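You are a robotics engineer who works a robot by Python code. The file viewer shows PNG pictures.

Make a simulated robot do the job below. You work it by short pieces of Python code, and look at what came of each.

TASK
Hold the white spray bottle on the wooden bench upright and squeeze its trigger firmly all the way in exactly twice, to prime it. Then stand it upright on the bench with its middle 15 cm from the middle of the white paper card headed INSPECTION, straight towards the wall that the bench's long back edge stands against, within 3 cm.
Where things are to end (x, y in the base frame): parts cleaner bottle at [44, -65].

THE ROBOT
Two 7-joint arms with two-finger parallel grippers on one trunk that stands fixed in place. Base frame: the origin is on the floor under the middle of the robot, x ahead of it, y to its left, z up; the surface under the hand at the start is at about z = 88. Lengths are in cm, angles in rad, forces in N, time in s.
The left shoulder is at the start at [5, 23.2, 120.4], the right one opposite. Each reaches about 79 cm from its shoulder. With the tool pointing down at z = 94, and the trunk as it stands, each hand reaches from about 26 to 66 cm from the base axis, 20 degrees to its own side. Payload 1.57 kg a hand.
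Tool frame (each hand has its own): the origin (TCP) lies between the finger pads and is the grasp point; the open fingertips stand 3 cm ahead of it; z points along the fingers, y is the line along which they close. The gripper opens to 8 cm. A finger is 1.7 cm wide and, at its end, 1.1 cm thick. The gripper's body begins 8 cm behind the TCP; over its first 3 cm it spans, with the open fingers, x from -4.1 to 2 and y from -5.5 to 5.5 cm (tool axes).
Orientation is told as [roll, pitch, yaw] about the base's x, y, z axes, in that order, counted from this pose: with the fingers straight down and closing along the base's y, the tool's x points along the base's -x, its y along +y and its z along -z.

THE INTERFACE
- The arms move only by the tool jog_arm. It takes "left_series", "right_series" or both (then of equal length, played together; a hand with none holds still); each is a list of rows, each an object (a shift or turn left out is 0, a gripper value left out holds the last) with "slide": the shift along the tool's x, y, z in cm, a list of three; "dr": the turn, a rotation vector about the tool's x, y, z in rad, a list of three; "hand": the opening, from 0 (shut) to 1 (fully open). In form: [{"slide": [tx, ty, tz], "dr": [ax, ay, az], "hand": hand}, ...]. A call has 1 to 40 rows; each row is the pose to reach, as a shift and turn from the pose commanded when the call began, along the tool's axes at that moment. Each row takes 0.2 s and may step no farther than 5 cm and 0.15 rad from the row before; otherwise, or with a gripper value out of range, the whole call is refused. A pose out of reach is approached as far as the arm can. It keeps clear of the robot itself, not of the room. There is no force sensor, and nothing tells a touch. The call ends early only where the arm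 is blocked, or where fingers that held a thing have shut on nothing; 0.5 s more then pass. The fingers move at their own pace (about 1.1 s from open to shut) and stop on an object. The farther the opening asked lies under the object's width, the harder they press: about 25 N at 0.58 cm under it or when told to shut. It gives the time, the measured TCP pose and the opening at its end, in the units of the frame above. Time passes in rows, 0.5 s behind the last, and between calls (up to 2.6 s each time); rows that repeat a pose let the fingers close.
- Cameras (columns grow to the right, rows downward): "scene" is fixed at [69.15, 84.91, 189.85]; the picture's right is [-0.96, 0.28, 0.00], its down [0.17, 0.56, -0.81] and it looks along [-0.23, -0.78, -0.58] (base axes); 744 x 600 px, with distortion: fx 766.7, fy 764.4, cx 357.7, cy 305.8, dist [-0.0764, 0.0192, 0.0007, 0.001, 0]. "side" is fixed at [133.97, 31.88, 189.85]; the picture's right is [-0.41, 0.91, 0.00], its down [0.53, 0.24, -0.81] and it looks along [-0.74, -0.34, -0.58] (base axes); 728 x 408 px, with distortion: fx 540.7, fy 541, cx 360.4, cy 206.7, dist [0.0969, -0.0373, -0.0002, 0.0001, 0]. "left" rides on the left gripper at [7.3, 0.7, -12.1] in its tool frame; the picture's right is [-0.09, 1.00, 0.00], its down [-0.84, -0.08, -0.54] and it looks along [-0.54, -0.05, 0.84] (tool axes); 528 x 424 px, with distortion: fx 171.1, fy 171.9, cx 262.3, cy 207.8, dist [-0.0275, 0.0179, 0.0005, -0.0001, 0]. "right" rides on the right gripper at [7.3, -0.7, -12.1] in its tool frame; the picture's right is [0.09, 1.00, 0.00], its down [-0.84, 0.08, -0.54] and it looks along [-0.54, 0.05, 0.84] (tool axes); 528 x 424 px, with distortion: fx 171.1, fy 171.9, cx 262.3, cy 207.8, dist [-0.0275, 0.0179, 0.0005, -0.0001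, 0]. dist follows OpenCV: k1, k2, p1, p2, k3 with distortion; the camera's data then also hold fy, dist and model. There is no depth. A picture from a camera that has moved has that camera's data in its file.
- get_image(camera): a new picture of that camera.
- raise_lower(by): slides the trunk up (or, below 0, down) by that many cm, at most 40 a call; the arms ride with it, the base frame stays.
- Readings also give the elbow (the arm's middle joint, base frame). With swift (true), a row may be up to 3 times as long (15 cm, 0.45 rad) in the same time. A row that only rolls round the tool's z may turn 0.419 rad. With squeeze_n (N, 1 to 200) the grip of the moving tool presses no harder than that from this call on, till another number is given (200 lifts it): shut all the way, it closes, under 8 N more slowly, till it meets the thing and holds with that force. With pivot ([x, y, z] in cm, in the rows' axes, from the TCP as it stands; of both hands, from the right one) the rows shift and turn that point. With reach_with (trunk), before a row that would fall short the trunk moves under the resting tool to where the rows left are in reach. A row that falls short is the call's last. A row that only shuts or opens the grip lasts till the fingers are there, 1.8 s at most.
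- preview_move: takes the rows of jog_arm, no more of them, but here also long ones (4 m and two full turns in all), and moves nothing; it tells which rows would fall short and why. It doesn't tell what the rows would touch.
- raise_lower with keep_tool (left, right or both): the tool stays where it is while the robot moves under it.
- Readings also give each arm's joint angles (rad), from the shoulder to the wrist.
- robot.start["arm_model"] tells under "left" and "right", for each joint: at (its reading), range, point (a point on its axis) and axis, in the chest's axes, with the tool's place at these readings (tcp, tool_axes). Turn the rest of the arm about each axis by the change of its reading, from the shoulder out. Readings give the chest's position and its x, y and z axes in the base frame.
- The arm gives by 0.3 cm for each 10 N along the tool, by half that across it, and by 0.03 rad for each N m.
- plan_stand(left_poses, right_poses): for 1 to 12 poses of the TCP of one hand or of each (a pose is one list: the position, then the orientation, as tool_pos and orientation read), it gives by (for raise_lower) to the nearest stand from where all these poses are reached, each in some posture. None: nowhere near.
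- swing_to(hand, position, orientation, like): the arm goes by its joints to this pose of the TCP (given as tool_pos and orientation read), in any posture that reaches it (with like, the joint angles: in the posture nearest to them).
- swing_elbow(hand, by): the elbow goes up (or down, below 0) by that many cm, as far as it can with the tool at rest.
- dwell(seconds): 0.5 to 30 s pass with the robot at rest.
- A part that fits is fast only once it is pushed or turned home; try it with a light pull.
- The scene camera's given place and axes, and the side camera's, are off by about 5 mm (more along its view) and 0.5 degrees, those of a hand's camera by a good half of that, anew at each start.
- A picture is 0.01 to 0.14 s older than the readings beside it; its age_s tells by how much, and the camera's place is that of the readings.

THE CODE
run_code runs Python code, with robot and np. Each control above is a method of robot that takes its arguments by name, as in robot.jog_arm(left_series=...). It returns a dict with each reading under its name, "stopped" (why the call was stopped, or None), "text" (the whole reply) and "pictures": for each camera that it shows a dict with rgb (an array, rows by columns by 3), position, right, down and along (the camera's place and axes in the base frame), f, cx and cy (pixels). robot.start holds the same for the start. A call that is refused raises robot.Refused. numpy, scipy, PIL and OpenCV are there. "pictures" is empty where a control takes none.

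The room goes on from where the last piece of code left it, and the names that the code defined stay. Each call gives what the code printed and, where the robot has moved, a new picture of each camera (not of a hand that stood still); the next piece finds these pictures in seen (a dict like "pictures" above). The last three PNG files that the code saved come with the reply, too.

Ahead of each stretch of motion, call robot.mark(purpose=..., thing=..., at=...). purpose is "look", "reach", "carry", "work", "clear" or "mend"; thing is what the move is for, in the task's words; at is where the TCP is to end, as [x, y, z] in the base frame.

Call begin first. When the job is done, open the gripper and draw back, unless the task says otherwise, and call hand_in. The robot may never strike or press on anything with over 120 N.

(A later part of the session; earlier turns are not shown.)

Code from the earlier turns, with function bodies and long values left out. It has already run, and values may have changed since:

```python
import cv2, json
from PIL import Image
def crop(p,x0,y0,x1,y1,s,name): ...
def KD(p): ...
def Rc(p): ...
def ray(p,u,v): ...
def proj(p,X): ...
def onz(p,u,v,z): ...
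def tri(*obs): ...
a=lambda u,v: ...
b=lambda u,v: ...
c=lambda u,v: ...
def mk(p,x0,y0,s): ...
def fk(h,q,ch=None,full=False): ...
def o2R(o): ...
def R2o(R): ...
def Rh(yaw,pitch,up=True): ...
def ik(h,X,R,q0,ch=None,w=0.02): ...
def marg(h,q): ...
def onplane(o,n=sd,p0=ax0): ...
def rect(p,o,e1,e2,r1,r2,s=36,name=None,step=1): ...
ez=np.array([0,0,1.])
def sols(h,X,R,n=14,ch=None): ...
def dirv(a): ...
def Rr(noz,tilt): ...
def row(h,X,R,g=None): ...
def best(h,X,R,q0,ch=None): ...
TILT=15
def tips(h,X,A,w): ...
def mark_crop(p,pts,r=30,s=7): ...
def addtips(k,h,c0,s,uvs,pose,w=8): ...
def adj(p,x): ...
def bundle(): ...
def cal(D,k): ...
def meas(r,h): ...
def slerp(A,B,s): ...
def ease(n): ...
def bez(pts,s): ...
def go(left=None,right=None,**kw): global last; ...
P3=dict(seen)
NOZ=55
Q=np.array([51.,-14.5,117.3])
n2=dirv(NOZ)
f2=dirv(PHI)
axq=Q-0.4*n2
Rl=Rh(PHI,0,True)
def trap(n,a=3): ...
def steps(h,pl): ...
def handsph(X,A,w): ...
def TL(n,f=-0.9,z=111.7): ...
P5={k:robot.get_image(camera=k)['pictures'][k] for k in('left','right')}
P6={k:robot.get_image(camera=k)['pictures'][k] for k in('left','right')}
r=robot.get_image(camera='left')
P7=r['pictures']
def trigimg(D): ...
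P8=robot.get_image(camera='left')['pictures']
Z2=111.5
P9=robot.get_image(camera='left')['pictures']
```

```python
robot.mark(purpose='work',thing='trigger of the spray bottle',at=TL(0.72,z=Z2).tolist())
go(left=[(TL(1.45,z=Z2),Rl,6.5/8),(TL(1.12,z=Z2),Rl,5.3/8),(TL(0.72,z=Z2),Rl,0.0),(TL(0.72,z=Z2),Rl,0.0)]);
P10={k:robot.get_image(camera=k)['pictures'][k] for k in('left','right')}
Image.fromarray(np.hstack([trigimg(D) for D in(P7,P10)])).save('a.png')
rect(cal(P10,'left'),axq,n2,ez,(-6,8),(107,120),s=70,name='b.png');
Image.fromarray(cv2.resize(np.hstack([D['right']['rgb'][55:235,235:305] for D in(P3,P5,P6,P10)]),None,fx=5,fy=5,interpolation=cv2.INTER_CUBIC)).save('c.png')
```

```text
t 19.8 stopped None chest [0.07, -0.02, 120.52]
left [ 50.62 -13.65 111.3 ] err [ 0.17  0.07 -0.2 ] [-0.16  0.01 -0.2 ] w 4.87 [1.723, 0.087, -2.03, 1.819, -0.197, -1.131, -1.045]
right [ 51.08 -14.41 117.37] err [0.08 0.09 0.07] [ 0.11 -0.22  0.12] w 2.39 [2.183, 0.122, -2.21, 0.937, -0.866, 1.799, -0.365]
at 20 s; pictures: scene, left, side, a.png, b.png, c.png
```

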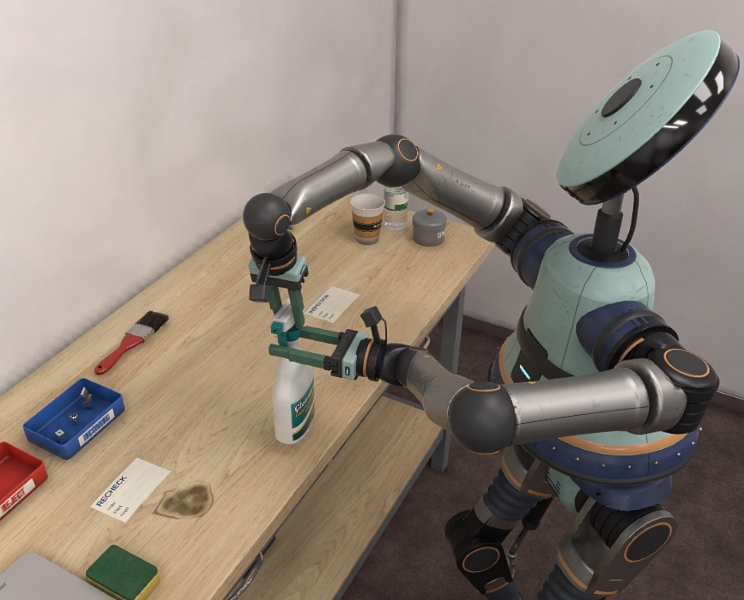

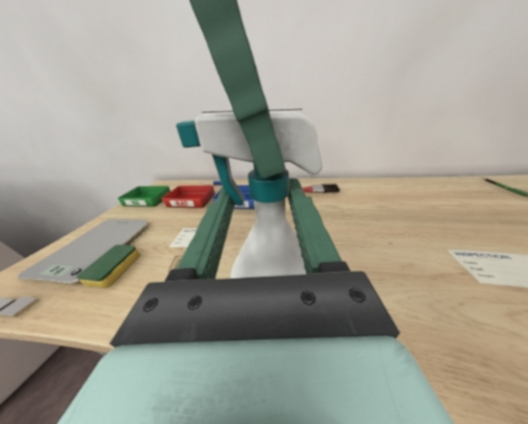

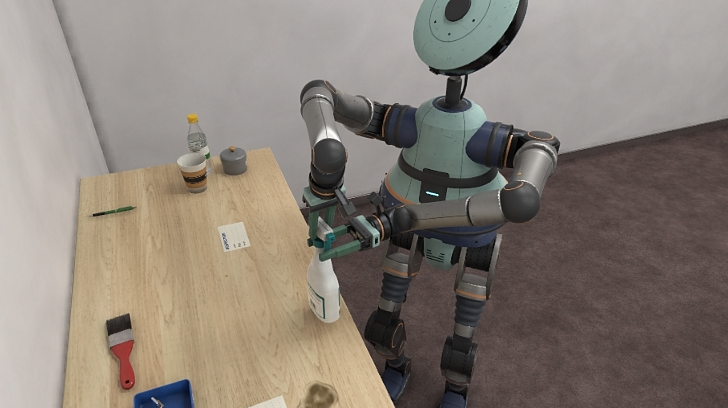

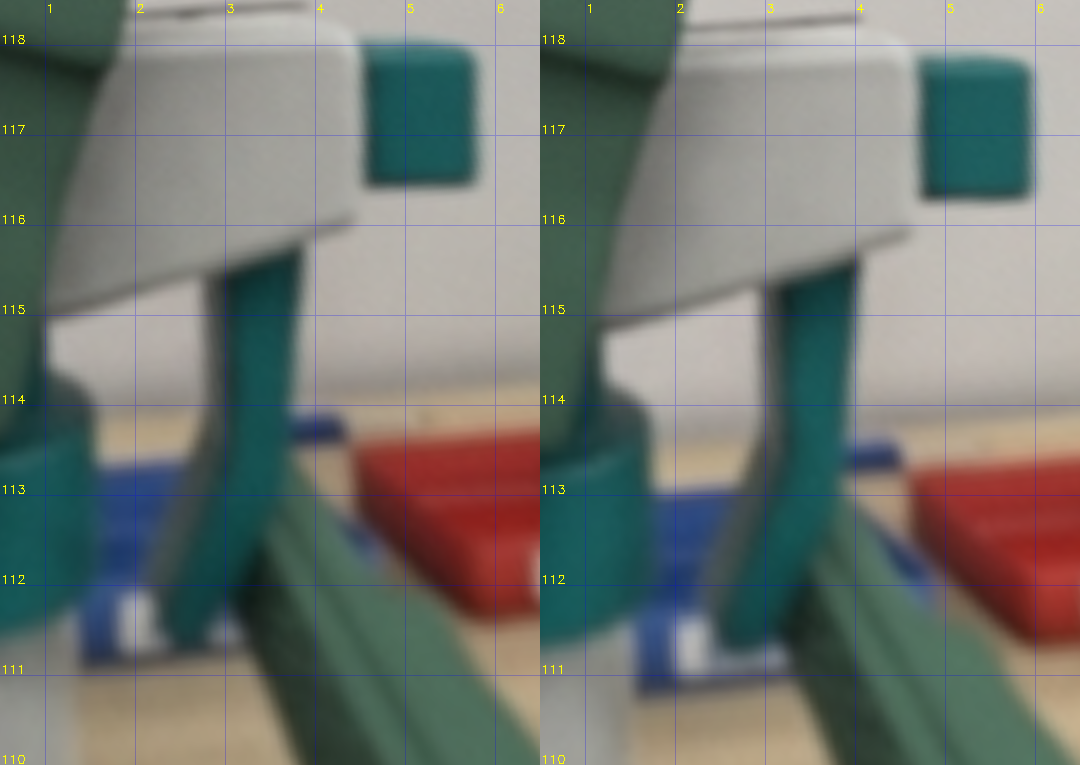

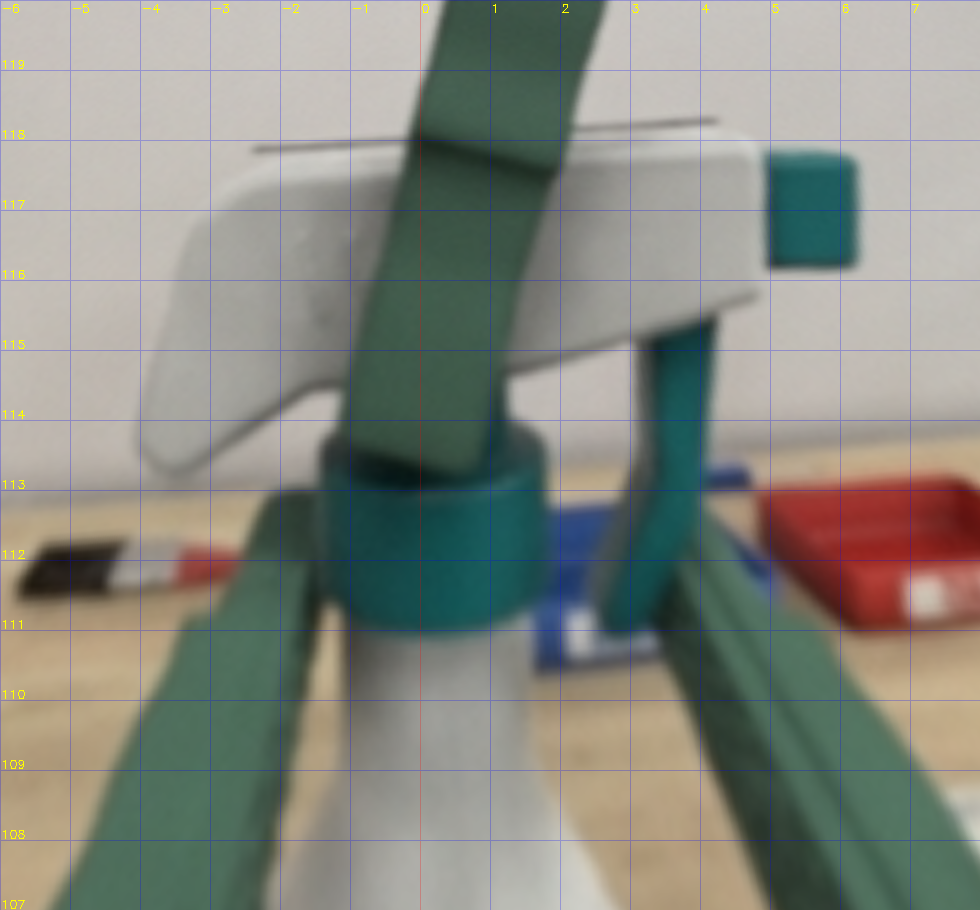

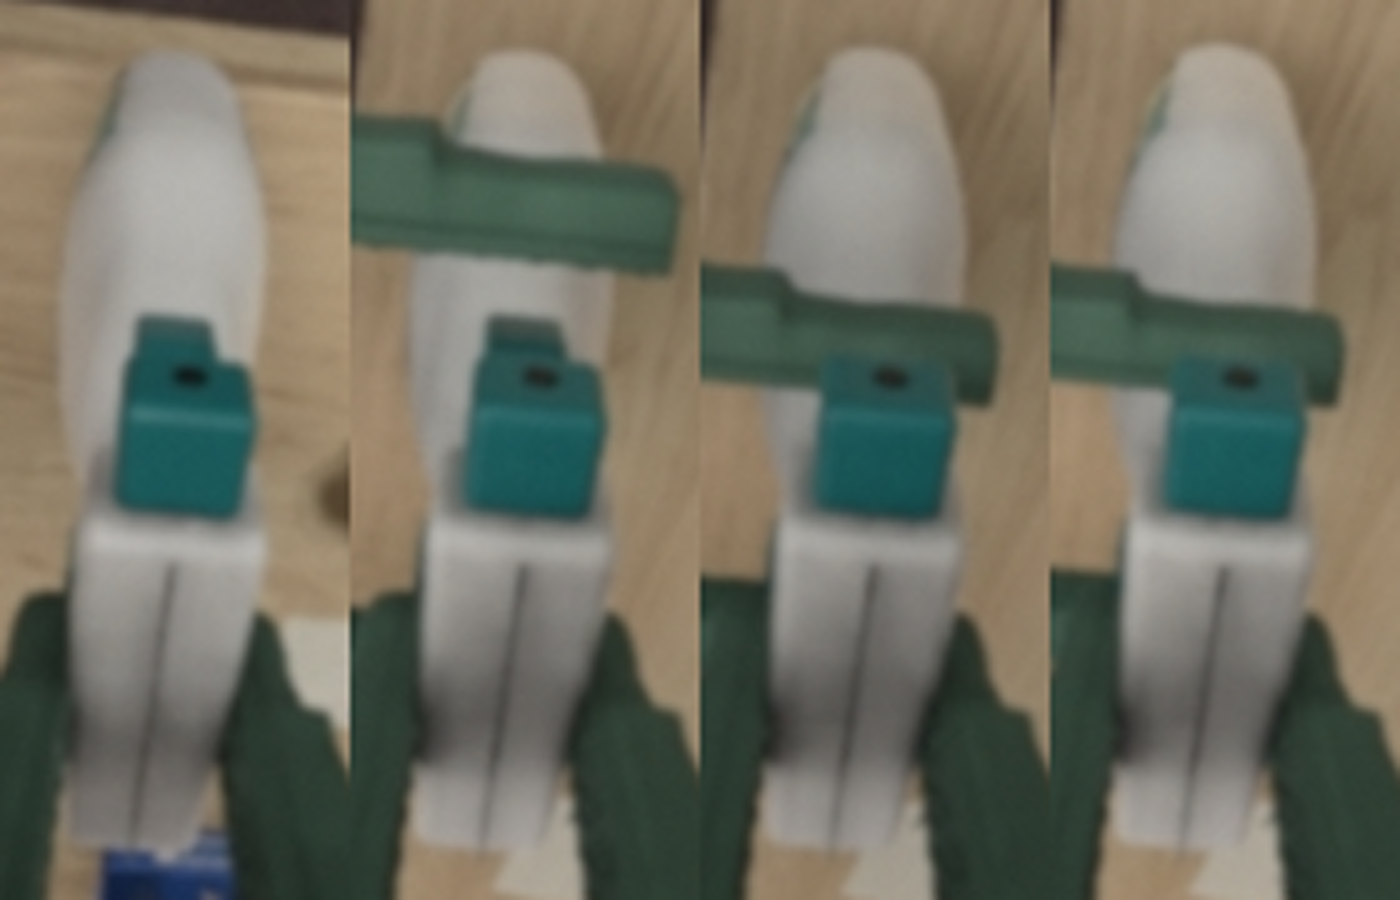

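```python
Lend=TL(5.5,f=-13,z=112.5)
robot.mark(purpose='clear',thing='trigger of the spray bottle',at=Lend.tolist())
L1=[(TL(1.05,z=Z2),Rl,5.7/8),(TL(1.42,z=Z2),Rl,6.8/8),(TL(1.52,z=Z2),Rl,1.0)]
L1+=[(bez([TL(1.52,z=Z2),TL(1.52,f=-6,z=Z2),TL(1.52,f=-10,z=Z2),Lend],s),Rl,1.0) for s in trap(8,3)]
pv=robot.preview_move(left_series=[row('left',*p) for p in L1])['text'];print(pv)
if pv.startswith('every'): go(left=L1)
NZ2=110;TG=np.array([43.9,-65.0,0]);PLc=TG+0.4*dirv(NZ2)+114.05*ez;Rp=Rr(NZ2,TILT)
up=PLc+2.2*ez
CP=[(bez([Q,[50,-30,118.5],[46,-58,119],up],s),Rr(NOZ+(NZ2-NOZ)*s,TILT),0.0) for s in trap(19,5)]
for i,dz in zip((-3,-2,-1),(0.1,0.3,0.7)): CP[i]=(CP[i][0]-dz*ez,CP[i][1],0.0)
CP+=[(PLc+dz*ez,Rp,0.0) for dz in(0.9,0.45,0.15,0)]
print(steps('right',CP))
print(robot.preview_move(right_series=[row('right',*p) for p in CP]+[row('right',PLc-6*Rp[:,2],Rp),row('right',PLc-9*Rp[:,2]+9*dirv(135),Rp)])['text'])
```

```text
every row is in reach
t 22.5 stopped None chest [0.08, -0.1, 120.56]
left [ 43.2   -2.76 112.39] err [-0.08  0.11 -0.11] [0.16 0.23 0.19] w 8.02 [1.822, 0.408, -2.145, 2.332, -0.295, -1.323, -1.056]
right [ 51.   -14.44 117.42] err [0.   0.06 0.12] [-0.06  0.04  0.1 ] w 2.39 [2.183, 0.119, -2.21, 0.934, -0.866, 1.808, -0.365]
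(np.float64(4.340523462784563), 0.06856650632834964)
every row is in reach
at 22 s; pictures: scene, left, side
```

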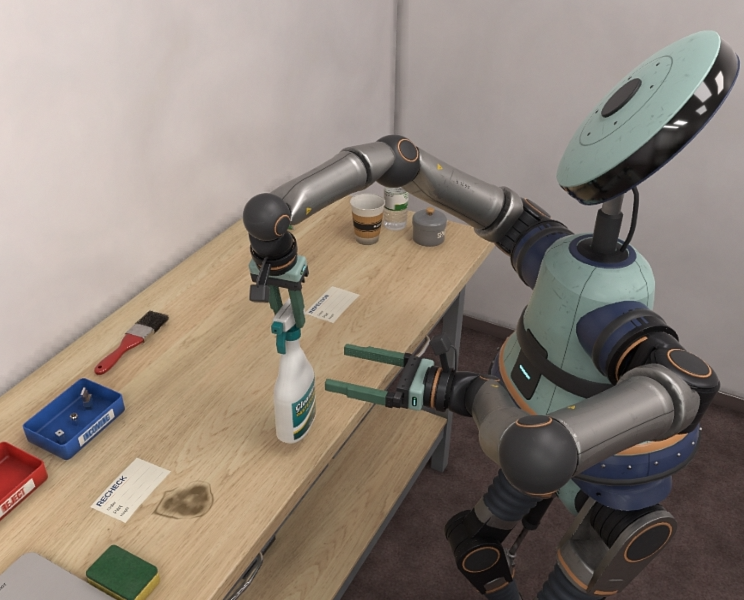

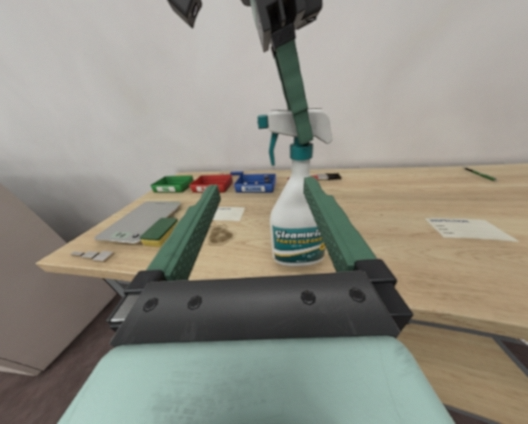

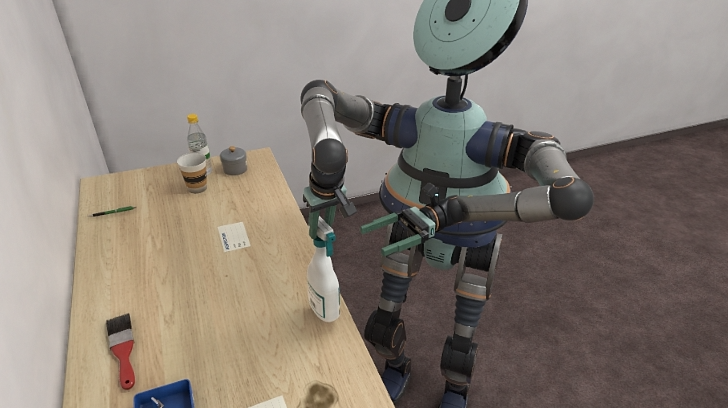

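```python
robot.mark(purpose='carry',thing='white spray bottle',at=PLc.tolist())
go(right=CP);
P11={k:robot.get_image(camera=k)['pictures'][k] for k in('scene','side','left','right')}
n3=dirv(NZ2);s3=dirv(NZ2-90)
ring=[TG+88*ez+5.3*np.cos(t)*n3+2.9*np.sin(t)*s3 for t in np.linspace(0,2*np.pi,12,endpoint=False)]
Image.fromarray(np.hstack([mark_crop(cal(P11,k),ring+[TG+114.8*ez]*10,r=80,s=4)[0] for k in('scene','side')])).save('a.png')
Image.fromarray(cv2.resize(np.hstack([D['right']['rgb'][55:235,235:305] for D in(P3,P10,P11)]),None,fx=5,fy=5,interpolation=cv2.INTER_CUBIC)).save('c.png')
```

```text
t 27.5 stopped None chest [-0.03, -0.1, 120.33]
left [ 43.27  -2.86 112.47] err [-0.01  0.01 -0.03] [0.15 0.16 0.3 ] w 8.02 [1.826, 0.408, -2.143, 2.332, -0.29, -1.321, -1.056]
right [ 43.7  -64.73 114.17] err [-0.06 -0.11  0.12] [0.02 0.07 0.03] w 2.39 [2.271, 1.164, -2.15, 0.93, -1.616, 1.627, -2.244]
at 27 s; pictures: scene, right, left, side, a.png, c.png
```

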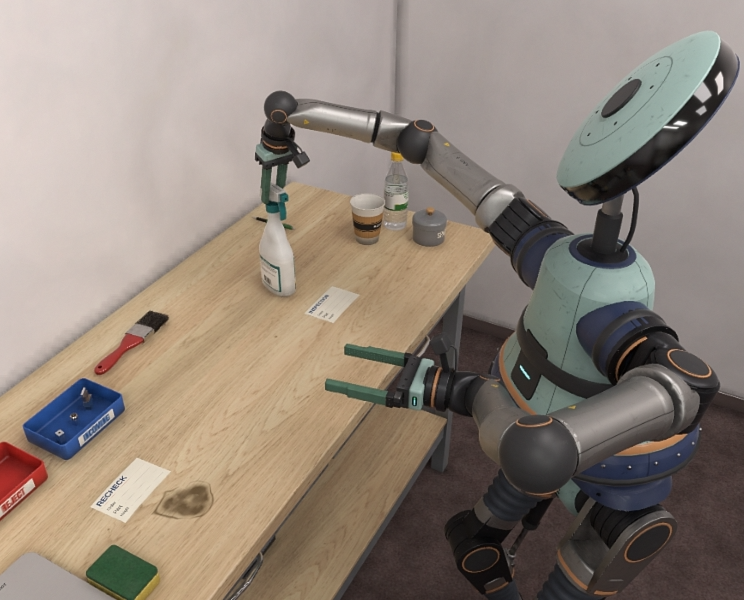

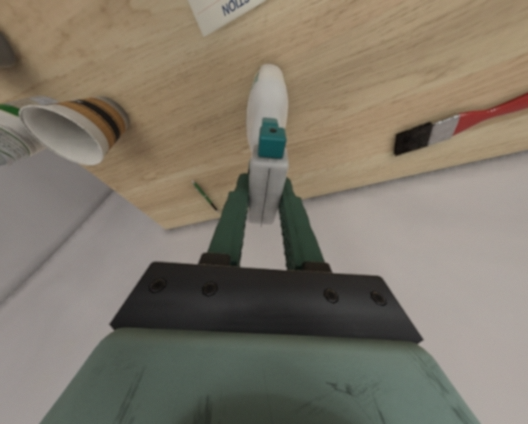

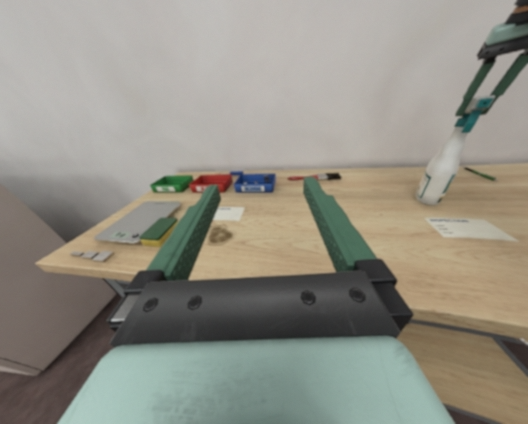

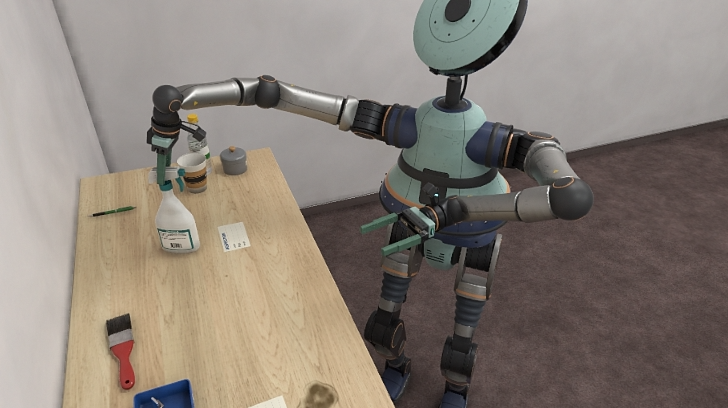

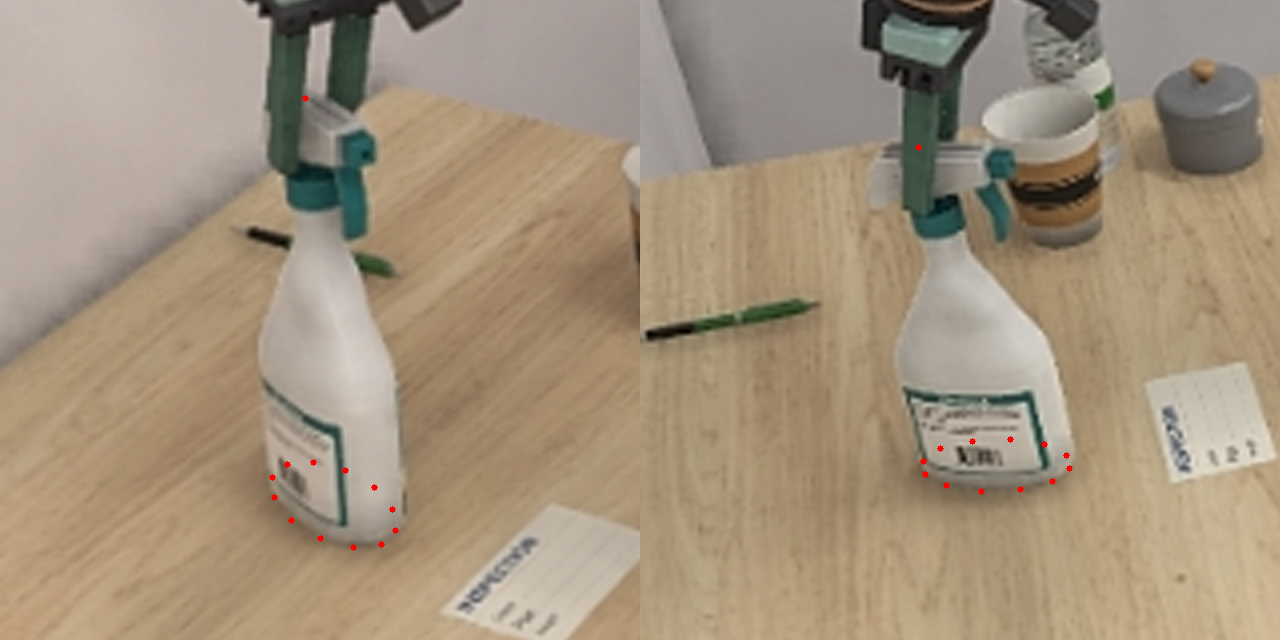

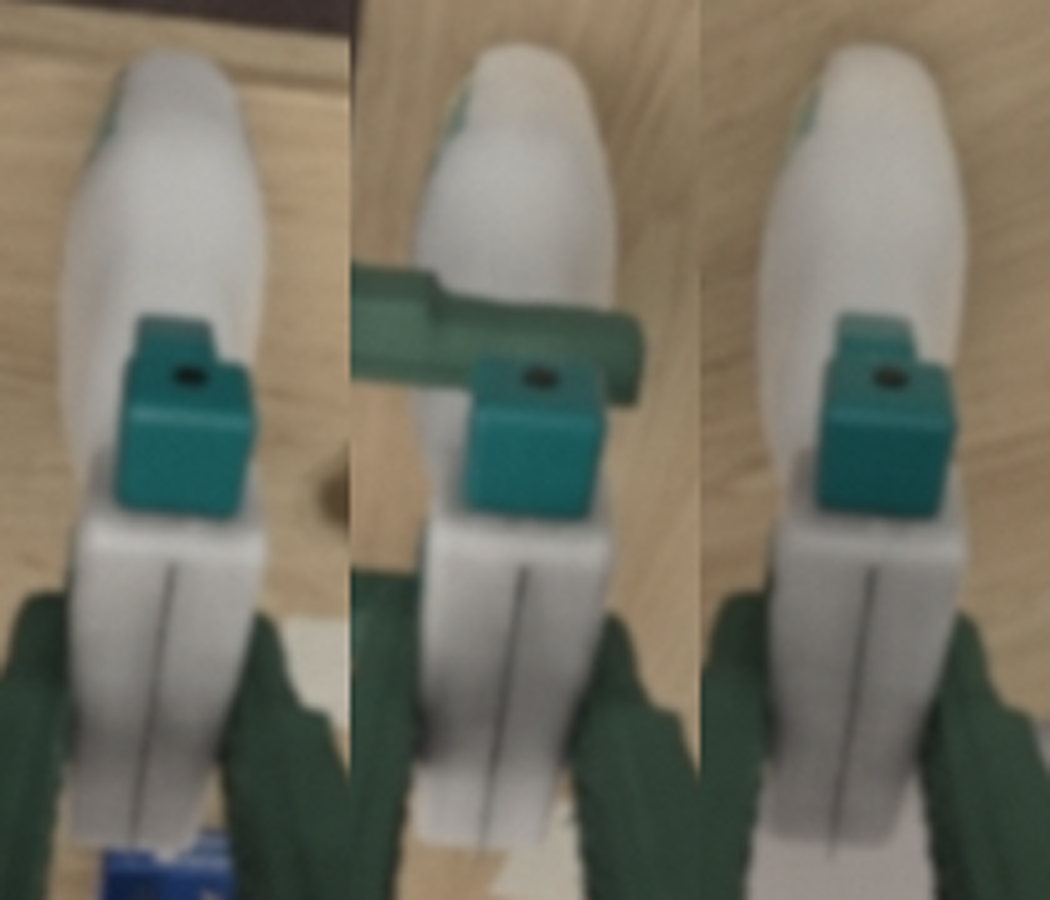

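```python
Rend=PLc-9*Rp[:,2]+12*dirv(125)
robot.mark(purpose='clear',thing='white spray bottle',at=Rend.tolist())
R1=[(PLc,Rp,0.6)]+[(bez([PLc,PLc-7*Rp[:,2],PLc-9*Rp[:,2]+2*n3,Rend],s),Rp,1.0) for s in trap(9,3)]
pv=robot.preview_move(right_series=[row('right',*p) for p in R1])['text'];print(pv,steps('right',R1))
if pv.startswith('every'): go(right=R1)
P12={k:robot.get_image(camera=k)['pictures'][k] for k in('scene','side')}
outs=[mark_crop(cal(P12,k),ring+[TG+114.8*ez]*10,r=80,s=5) for k in('scene','side')];print([o[1] for o in outs])
Image.fromarray(np.hstack([o[0] for o in outs])).save('a.png')
```

```text
every row is in reach (np.float64(2.9947040435831513), 0.0)
t 30.9 stopped None chest [-0.07, -0.05, 120.31]
left [ 43.24  -2.82 112.49] err [-0.04  0.05 -0.01] [0.1  0.12 0.3 ] w 8.02 [1.826, 0.408, -2.142, 2.332, -0.29, -1.321, -1.056]
right [ 36.13 -52.63 122.77] err [ 0.05 -0.02  0.03] [ 0.06 -0.04  0.06] w 7.99 [2.801, 1.281, -2.288, 1.543, -1.562, 2.005, -1.834]
[array([194, 160]), array([ 91, 131])]
at 31 s; pictures: scene, right, left, side, a.png
```

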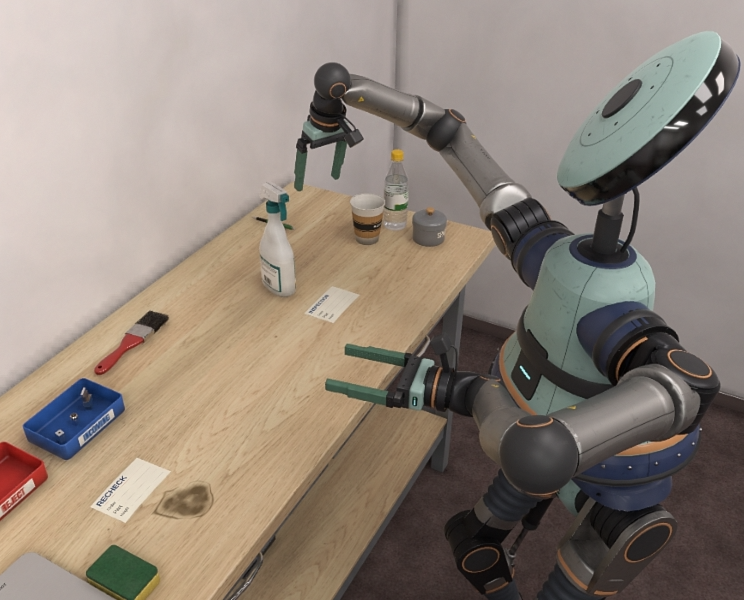

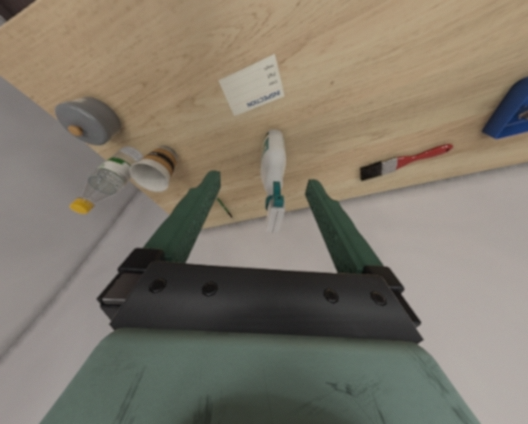

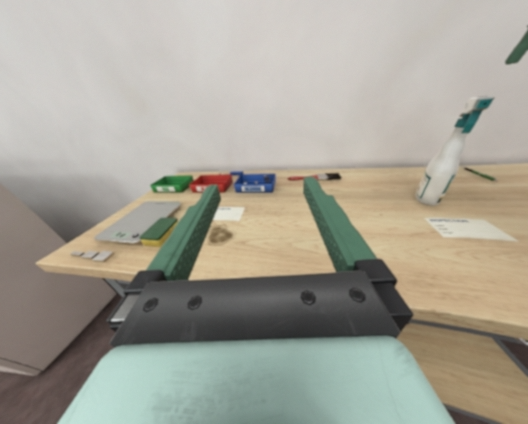

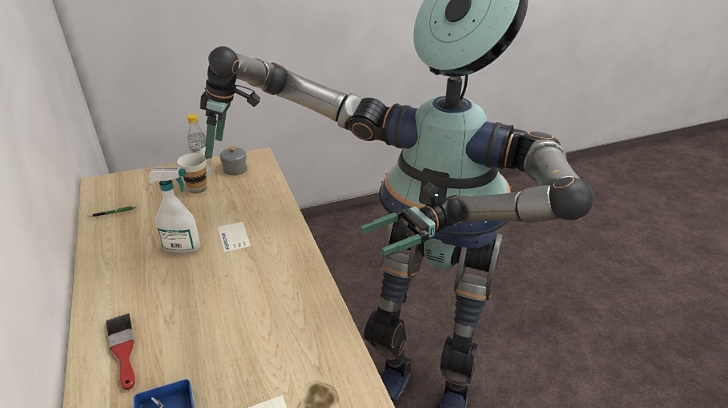

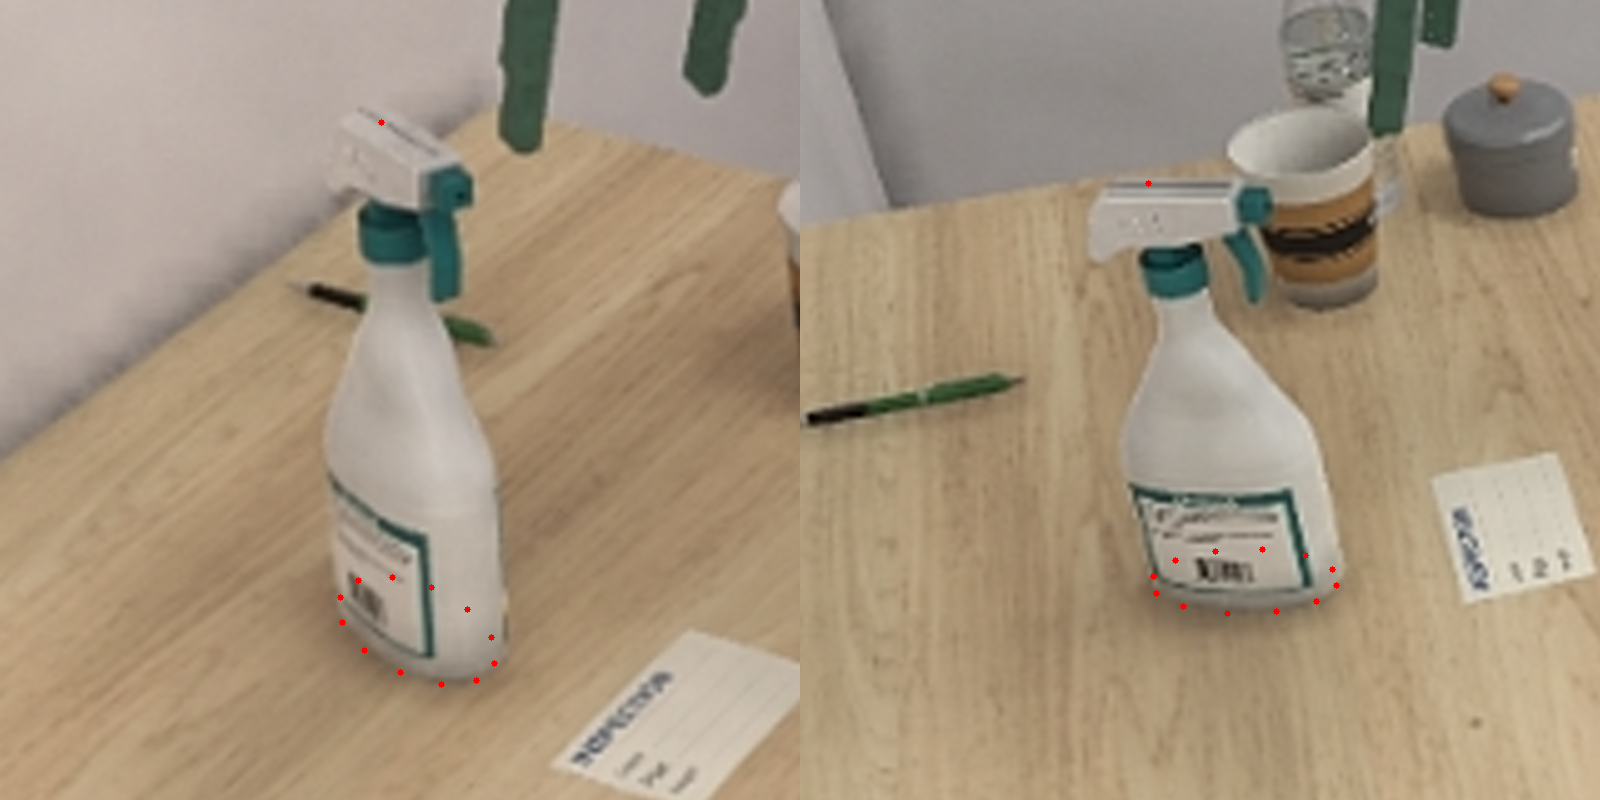

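Request:
hand_in()

```text
Handed in.
```

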